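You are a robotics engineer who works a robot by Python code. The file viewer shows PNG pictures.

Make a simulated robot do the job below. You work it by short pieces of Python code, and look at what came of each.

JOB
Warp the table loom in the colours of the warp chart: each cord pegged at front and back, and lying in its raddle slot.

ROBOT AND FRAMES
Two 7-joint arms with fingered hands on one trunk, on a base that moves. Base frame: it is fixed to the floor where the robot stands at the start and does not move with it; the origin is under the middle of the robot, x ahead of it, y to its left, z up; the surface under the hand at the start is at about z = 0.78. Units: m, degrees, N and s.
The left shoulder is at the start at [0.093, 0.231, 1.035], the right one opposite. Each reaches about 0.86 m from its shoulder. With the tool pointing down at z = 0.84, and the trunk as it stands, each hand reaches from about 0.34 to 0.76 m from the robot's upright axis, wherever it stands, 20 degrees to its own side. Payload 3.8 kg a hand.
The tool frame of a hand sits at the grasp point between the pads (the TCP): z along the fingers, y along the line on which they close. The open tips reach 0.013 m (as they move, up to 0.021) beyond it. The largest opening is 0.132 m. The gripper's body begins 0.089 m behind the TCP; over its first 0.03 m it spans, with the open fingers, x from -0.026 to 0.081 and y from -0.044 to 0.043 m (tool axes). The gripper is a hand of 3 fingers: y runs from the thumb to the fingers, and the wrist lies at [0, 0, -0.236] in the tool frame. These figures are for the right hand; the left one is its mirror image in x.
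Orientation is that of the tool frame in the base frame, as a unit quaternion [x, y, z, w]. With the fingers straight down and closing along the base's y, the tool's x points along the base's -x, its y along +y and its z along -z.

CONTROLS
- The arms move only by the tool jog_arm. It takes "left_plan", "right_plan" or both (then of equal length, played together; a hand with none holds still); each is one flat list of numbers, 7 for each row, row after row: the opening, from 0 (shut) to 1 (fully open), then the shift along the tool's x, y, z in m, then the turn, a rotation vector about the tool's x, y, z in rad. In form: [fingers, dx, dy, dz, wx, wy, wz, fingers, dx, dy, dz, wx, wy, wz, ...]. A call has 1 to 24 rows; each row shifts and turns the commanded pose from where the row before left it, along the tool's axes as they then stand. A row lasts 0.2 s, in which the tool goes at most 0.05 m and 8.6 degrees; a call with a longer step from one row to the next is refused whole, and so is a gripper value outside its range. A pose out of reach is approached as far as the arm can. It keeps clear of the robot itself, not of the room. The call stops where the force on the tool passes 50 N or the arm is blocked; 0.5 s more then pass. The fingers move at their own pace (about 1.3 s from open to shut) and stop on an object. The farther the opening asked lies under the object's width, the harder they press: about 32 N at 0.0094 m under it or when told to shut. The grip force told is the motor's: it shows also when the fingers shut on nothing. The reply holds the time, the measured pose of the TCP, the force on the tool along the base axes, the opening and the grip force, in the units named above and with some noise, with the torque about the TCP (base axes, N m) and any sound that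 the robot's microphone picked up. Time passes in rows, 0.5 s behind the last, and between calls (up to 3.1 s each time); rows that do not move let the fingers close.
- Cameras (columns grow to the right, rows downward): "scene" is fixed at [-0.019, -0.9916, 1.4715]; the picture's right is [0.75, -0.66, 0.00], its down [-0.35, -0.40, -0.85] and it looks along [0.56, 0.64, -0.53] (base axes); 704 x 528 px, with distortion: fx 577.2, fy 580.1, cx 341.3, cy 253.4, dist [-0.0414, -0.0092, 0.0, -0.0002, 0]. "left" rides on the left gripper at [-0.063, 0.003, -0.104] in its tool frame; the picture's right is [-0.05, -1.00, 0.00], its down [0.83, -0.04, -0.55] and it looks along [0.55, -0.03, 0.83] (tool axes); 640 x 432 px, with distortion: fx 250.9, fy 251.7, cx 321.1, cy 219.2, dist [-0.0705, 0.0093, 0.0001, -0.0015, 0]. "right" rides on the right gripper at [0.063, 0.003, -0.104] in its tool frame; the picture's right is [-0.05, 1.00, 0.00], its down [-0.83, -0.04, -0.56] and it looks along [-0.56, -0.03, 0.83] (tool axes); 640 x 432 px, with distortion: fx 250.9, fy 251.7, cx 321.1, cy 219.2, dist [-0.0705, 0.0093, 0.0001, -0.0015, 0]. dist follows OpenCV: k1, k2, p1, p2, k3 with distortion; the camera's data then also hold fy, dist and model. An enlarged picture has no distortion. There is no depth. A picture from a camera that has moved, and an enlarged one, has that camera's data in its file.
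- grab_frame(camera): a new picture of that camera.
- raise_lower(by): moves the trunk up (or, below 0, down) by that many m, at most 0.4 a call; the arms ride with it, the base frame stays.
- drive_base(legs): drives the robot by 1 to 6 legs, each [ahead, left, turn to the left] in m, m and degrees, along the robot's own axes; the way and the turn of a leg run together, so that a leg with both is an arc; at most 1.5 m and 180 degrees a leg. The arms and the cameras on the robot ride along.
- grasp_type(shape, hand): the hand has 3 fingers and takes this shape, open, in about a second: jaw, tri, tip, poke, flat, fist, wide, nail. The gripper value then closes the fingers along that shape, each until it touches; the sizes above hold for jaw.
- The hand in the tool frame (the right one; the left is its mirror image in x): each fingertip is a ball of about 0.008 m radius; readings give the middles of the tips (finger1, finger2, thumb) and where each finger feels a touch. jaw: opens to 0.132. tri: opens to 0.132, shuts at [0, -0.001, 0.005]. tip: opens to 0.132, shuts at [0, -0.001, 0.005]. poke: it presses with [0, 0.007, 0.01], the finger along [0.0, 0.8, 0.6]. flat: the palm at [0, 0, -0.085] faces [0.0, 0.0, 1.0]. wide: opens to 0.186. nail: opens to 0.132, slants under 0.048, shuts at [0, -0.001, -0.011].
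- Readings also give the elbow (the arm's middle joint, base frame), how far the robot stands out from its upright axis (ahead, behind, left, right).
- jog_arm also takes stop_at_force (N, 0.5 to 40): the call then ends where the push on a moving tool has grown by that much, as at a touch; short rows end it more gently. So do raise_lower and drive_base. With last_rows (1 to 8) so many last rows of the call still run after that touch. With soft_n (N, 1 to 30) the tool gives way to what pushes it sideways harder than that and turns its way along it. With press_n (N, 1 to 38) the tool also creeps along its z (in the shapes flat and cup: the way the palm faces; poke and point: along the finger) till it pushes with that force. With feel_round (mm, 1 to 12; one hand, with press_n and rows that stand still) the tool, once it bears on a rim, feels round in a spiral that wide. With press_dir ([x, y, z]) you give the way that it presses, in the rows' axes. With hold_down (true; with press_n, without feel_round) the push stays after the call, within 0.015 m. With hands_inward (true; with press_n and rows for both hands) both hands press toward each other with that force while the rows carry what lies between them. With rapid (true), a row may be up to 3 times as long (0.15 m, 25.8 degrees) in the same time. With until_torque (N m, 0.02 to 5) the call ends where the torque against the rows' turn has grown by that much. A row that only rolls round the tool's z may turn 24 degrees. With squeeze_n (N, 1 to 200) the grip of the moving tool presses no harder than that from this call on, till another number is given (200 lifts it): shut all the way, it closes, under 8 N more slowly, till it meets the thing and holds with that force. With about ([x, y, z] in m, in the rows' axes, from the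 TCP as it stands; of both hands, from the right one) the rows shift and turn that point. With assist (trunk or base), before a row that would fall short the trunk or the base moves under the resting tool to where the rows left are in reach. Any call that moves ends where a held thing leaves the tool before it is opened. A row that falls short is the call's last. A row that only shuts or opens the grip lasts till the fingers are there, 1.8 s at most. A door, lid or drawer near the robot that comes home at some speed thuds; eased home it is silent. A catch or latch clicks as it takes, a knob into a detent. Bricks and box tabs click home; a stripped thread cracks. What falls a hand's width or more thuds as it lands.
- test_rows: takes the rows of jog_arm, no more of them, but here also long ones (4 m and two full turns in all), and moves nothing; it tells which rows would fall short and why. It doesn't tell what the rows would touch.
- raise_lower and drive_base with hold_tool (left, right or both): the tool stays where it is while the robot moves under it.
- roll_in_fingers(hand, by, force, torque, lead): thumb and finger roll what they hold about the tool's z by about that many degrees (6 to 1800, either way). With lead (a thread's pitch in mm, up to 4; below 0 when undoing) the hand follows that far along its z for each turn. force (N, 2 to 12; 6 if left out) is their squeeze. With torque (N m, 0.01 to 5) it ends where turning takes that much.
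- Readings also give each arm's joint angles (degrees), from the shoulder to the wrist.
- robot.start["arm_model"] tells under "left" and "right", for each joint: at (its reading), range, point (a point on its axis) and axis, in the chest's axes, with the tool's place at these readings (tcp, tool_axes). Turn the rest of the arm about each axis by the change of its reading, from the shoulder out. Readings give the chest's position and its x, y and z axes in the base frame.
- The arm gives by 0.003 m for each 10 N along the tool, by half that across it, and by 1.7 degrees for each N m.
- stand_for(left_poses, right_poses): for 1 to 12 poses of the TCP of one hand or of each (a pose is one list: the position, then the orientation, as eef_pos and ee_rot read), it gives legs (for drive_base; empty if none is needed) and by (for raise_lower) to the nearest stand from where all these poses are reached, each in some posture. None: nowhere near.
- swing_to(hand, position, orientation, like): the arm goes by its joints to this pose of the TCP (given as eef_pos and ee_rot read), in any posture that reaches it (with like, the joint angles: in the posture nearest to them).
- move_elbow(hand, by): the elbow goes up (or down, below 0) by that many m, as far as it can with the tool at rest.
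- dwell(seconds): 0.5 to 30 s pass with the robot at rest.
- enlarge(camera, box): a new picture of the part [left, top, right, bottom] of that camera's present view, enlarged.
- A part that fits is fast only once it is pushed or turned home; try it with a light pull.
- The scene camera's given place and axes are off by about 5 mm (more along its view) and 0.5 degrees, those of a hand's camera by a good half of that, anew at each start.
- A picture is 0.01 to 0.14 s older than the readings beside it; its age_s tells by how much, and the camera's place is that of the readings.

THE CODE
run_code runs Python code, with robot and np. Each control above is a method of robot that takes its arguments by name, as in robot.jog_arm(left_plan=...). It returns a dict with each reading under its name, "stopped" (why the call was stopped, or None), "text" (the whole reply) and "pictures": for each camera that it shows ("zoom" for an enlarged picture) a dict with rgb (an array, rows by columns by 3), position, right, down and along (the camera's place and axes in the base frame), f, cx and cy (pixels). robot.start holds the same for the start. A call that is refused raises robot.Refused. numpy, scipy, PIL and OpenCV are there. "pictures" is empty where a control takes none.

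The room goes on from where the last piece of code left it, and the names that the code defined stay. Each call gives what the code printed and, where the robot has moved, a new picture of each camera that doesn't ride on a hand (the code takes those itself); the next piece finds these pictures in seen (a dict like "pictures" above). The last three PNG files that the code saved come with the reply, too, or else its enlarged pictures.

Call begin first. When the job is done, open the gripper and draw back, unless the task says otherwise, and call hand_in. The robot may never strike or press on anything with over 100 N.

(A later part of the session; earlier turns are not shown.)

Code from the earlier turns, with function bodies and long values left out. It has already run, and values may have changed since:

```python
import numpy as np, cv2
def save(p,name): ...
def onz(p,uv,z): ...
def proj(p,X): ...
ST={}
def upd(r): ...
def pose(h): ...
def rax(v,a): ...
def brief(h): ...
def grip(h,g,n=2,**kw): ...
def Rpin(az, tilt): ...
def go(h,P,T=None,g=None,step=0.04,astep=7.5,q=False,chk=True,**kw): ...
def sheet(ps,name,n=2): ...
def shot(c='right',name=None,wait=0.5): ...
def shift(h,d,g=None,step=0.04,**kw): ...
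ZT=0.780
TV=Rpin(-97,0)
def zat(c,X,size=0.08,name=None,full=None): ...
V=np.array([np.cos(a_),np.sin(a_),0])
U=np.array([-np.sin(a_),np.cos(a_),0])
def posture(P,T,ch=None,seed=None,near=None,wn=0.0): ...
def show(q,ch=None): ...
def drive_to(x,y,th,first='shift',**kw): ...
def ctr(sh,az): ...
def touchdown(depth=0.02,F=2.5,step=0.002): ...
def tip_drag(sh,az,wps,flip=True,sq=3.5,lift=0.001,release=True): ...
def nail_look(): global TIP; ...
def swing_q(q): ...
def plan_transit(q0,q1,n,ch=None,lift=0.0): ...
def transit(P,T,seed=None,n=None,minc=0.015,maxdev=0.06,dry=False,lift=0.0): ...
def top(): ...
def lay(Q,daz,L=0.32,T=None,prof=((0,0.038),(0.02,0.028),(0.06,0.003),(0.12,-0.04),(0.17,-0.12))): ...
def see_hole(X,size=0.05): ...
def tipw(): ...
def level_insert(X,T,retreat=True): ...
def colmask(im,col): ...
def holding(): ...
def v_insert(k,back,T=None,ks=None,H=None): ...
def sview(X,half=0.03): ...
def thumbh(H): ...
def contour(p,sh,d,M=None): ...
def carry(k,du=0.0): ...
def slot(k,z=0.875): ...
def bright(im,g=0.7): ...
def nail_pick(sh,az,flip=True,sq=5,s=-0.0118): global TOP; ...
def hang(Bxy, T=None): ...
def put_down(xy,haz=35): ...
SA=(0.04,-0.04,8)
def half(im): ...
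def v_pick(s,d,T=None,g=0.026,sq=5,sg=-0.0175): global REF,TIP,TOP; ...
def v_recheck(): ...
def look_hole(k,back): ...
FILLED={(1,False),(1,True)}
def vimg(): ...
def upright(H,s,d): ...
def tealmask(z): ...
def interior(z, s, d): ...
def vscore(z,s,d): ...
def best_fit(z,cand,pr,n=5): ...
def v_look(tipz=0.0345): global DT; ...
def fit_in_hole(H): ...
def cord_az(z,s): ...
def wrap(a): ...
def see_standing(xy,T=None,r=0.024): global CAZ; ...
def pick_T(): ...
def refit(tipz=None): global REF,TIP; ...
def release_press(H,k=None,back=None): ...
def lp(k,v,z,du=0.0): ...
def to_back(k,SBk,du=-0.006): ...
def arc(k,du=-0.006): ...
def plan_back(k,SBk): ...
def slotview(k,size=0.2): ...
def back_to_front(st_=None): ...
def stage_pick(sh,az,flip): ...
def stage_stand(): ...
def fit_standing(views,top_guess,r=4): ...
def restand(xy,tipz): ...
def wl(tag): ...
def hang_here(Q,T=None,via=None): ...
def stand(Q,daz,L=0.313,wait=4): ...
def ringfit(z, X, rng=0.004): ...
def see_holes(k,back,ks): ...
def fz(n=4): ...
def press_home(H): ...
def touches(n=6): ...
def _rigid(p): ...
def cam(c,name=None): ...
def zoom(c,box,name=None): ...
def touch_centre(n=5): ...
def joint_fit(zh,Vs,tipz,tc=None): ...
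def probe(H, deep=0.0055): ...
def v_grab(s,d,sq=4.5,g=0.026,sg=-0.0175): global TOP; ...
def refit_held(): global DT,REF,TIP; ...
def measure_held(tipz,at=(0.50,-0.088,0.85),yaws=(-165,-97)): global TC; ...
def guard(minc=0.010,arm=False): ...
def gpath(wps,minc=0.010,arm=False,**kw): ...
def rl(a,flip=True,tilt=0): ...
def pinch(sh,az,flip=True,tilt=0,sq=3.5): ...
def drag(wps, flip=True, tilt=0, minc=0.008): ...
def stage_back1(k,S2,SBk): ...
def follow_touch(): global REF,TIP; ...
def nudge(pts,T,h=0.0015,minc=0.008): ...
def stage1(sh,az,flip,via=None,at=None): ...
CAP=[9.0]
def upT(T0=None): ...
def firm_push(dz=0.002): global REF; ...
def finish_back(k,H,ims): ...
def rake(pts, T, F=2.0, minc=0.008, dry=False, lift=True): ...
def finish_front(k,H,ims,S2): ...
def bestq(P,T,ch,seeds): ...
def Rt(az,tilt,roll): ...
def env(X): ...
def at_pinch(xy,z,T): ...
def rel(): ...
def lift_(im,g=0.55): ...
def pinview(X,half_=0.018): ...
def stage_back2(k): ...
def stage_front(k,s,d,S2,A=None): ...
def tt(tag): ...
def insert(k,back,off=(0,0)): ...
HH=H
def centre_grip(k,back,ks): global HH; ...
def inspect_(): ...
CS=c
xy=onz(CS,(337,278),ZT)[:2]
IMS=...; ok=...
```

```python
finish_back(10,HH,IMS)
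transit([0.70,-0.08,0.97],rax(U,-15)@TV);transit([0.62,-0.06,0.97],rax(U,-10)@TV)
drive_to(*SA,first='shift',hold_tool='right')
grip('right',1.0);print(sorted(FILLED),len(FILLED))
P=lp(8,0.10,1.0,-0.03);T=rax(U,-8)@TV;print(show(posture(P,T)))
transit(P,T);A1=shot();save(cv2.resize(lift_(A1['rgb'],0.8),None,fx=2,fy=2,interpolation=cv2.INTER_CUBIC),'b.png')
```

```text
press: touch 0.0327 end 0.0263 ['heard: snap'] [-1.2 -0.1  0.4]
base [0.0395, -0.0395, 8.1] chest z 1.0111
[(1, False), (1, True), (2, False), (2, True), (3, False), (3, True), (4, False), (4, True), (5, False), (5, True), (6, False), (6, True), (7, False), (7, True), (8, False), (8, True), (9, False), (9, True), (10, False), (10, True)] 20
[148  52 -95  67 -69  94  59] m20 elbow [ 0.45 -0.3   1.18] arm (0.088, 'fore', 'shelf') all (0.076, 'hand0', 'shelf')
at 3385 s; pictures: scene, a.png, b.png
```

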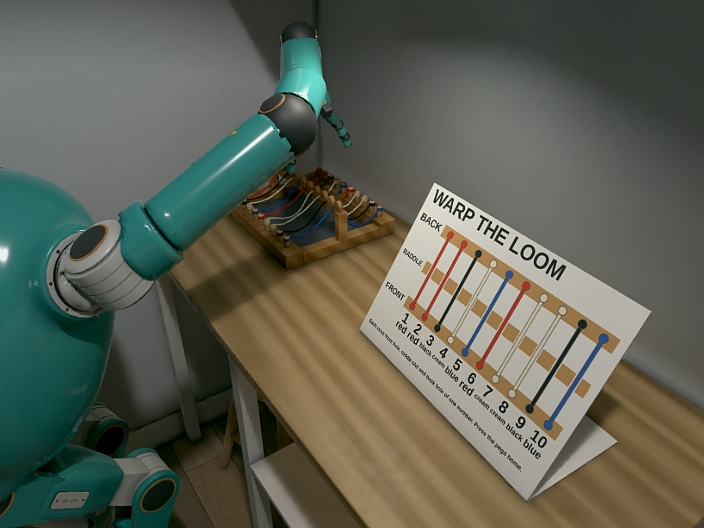

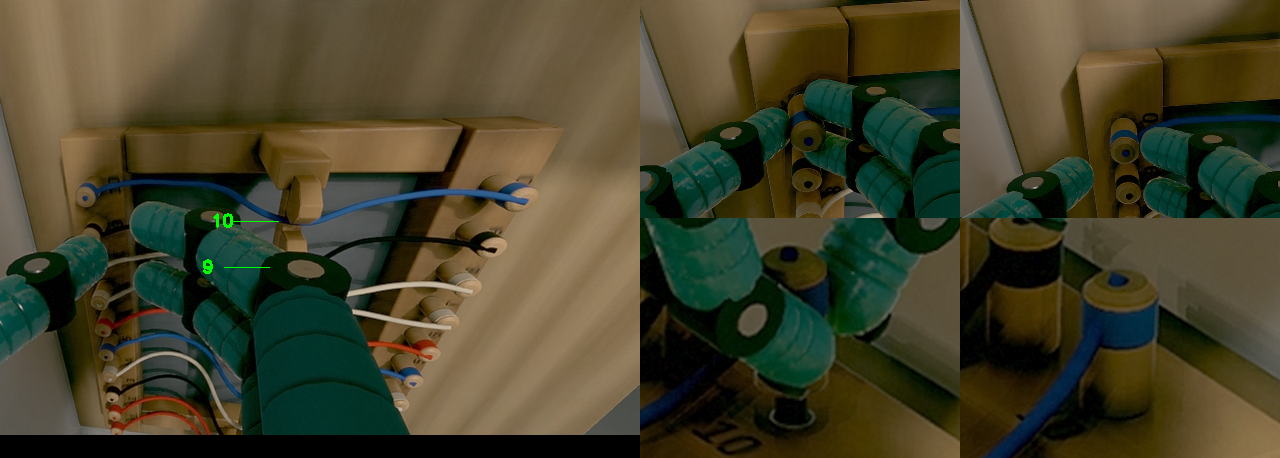

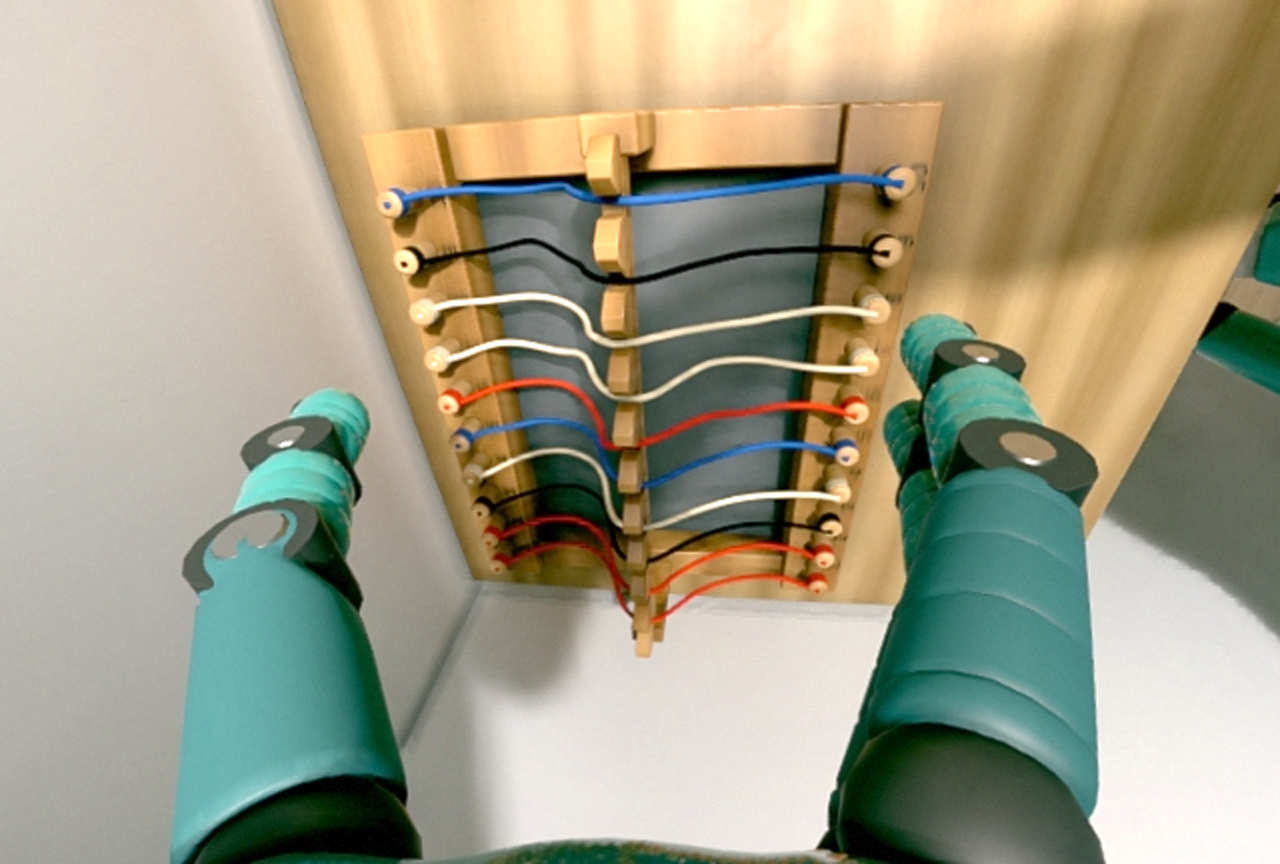

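```python
grip('right',0.9)
P=lp(5,-0.03,0.93,-0.015);T=Rpin(173.7,-28);print(show(posture(P,T)))
transit(P,T);A=shot();ims=[]
for kk in (3,8):
    z=zat('right',lp(kk,0.125,0.875),0.17,None,A);im=lift_(z['rgb'],0.8).copy()
    for k in range(1,11):
        uv=proj(z,lp(k,0.115,0.856))
        if 5<uv[0]<630: cv2.putText(im,str(k),(int(uv[0])-8,int(uv[1])),0,0.6,(0,255,0),2)
    ims.append(im)
save(np.hstack(ims),'a.png');save(cv2.resize(lift_(A['rgb'],0.8),None,fx=2,fy=2,interpolation=cv2.INTER_CUBIC),'b.png')
```

```text
[ 148   43  -92  104  -90   86 -165] m6 elbow [ 0.46 -0.25  1.18] arm (0.14, 'upper', 'shelf') all (0.138, 'hand8', 'frame')
at 3392 s; pictures: scene, a.png, b.png
```

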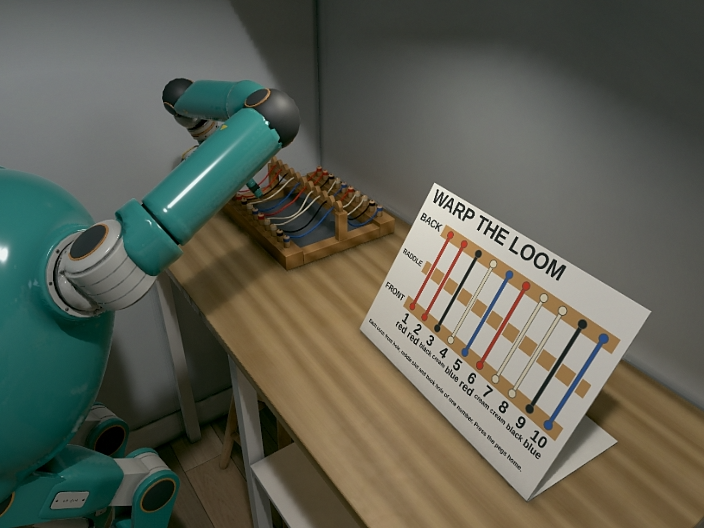

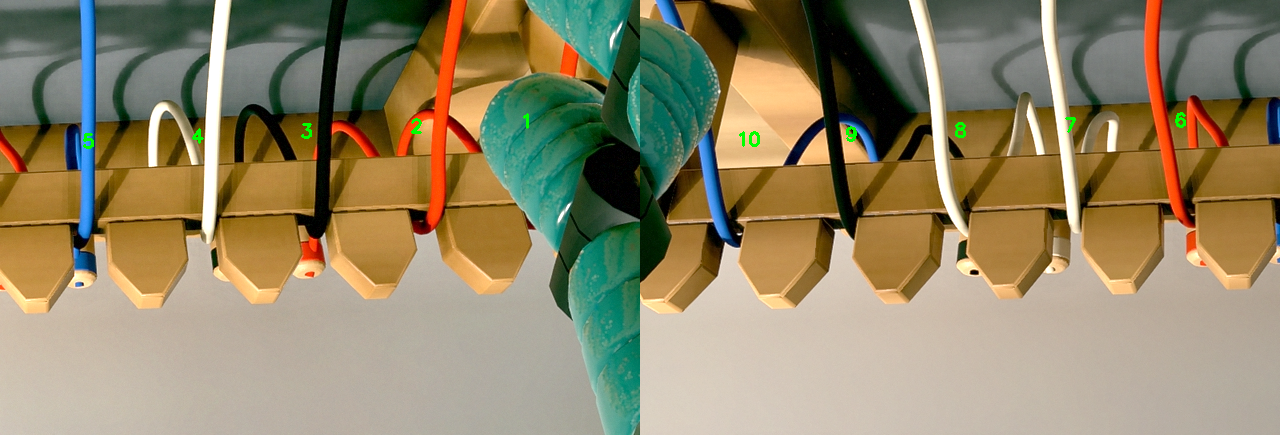

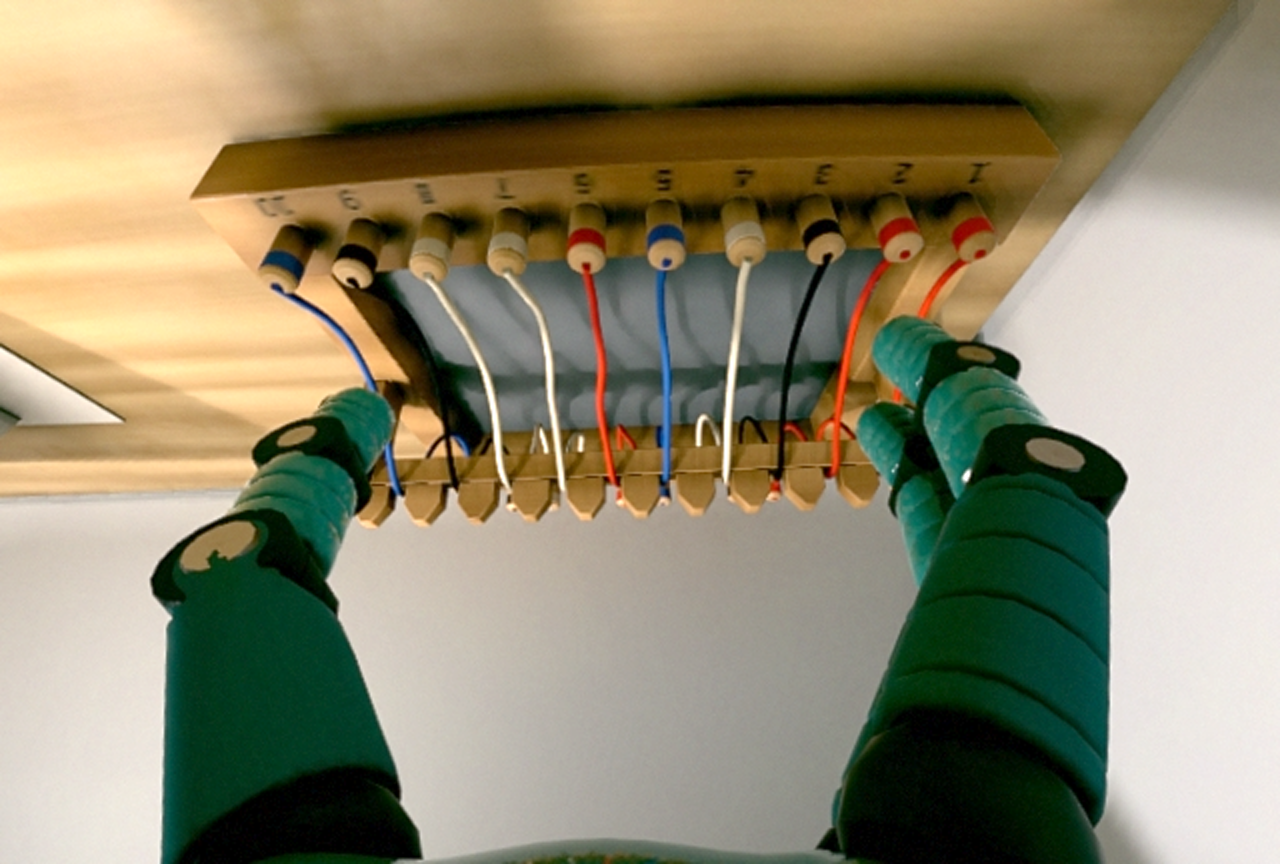

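```python
go('right',pose('right')[0]+U*0.075,None,step=0.02,q=True);guard()
A=shot();z=zat('right',lp(2,0.125,0.875),0.15,None,A);a=lift_(z['rgb'],0.8)[::-1,::-1]
grip('right',1.0)
transit([0.47,-0.05,0.98],Rpin(-10,0),seed=np.array([148,50,-92,104,-80,86,-20.]))
drive_to(-0.10,-0.06,0,first='turn')
go('right',pose('right')[0]+[-0.02,-0.05,0],None,step=0.02,q=True)
upd(robot.dwell(seconds=3));brief('right');print(pose('left')[0],ST['left_width'])
b=lift_(zat('scene',lp(5.5,0.125,0.83),0.42)['rgb'],0.8)
c=lift_(zat('scene',lp(5.5,0.25,0.83),0.2)['rgb'],0.7)
e=zoom('scene',[355,175,660,500])['rgb']
save(np.ascontiguousarray(a),'a.png');sheet([b,c],'b.png');save(e,'c.png')
```

```text
base [-0.0978, -0.0612, -0.2] chest z 1.0101
right t 3404.9 p [ 0.3054 -0.1797  0.9804] z [ 0. -0. -1.] y [-0.306 -0.952  0.   ] F [-0.2, -0.5, -0.1] w 0.1314 gf 0.2 q [144.4, 69.4, -76.3, 116.5, -58.5, 96.6, 9.1] stop None
[-0.0962  0.1866  0.1471] 0.1319
at 3405 s; pictures: scene, a.png, b.png, c.png
```

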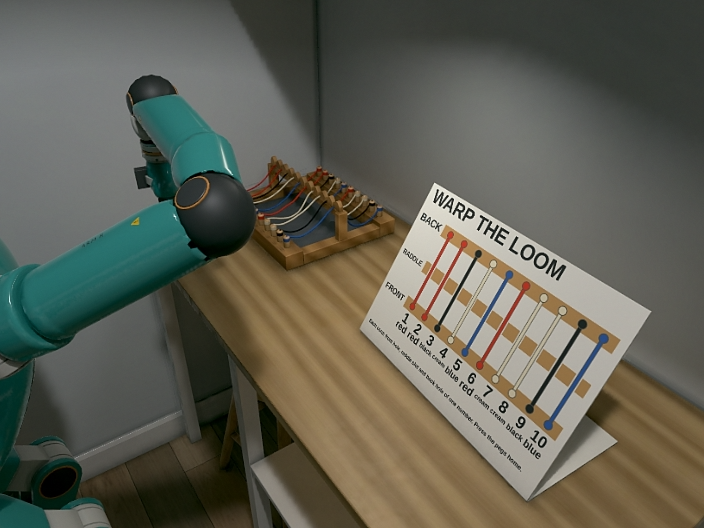

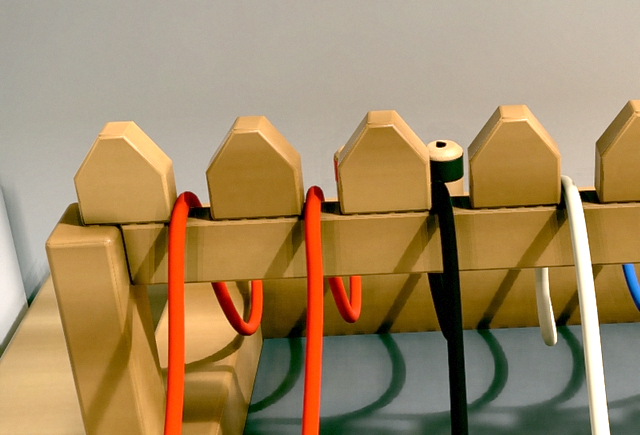

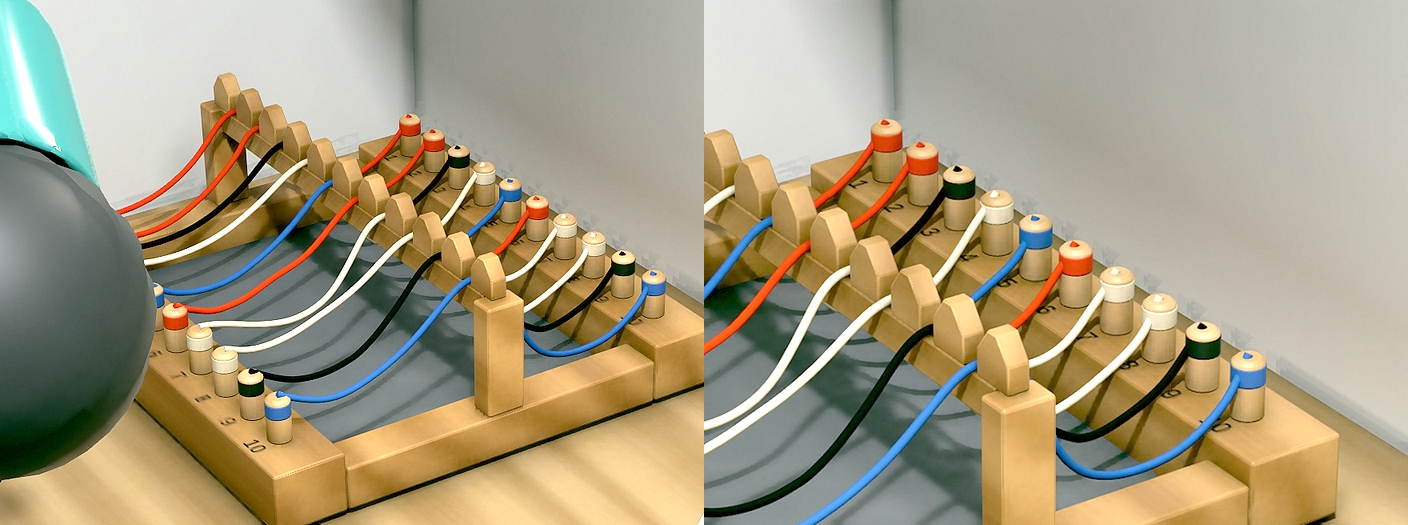

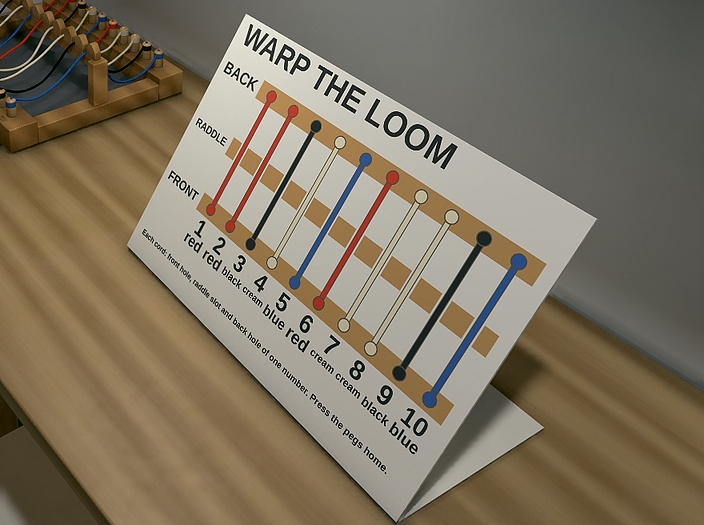

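Request:
hand_in()

```text
Handed in.
```

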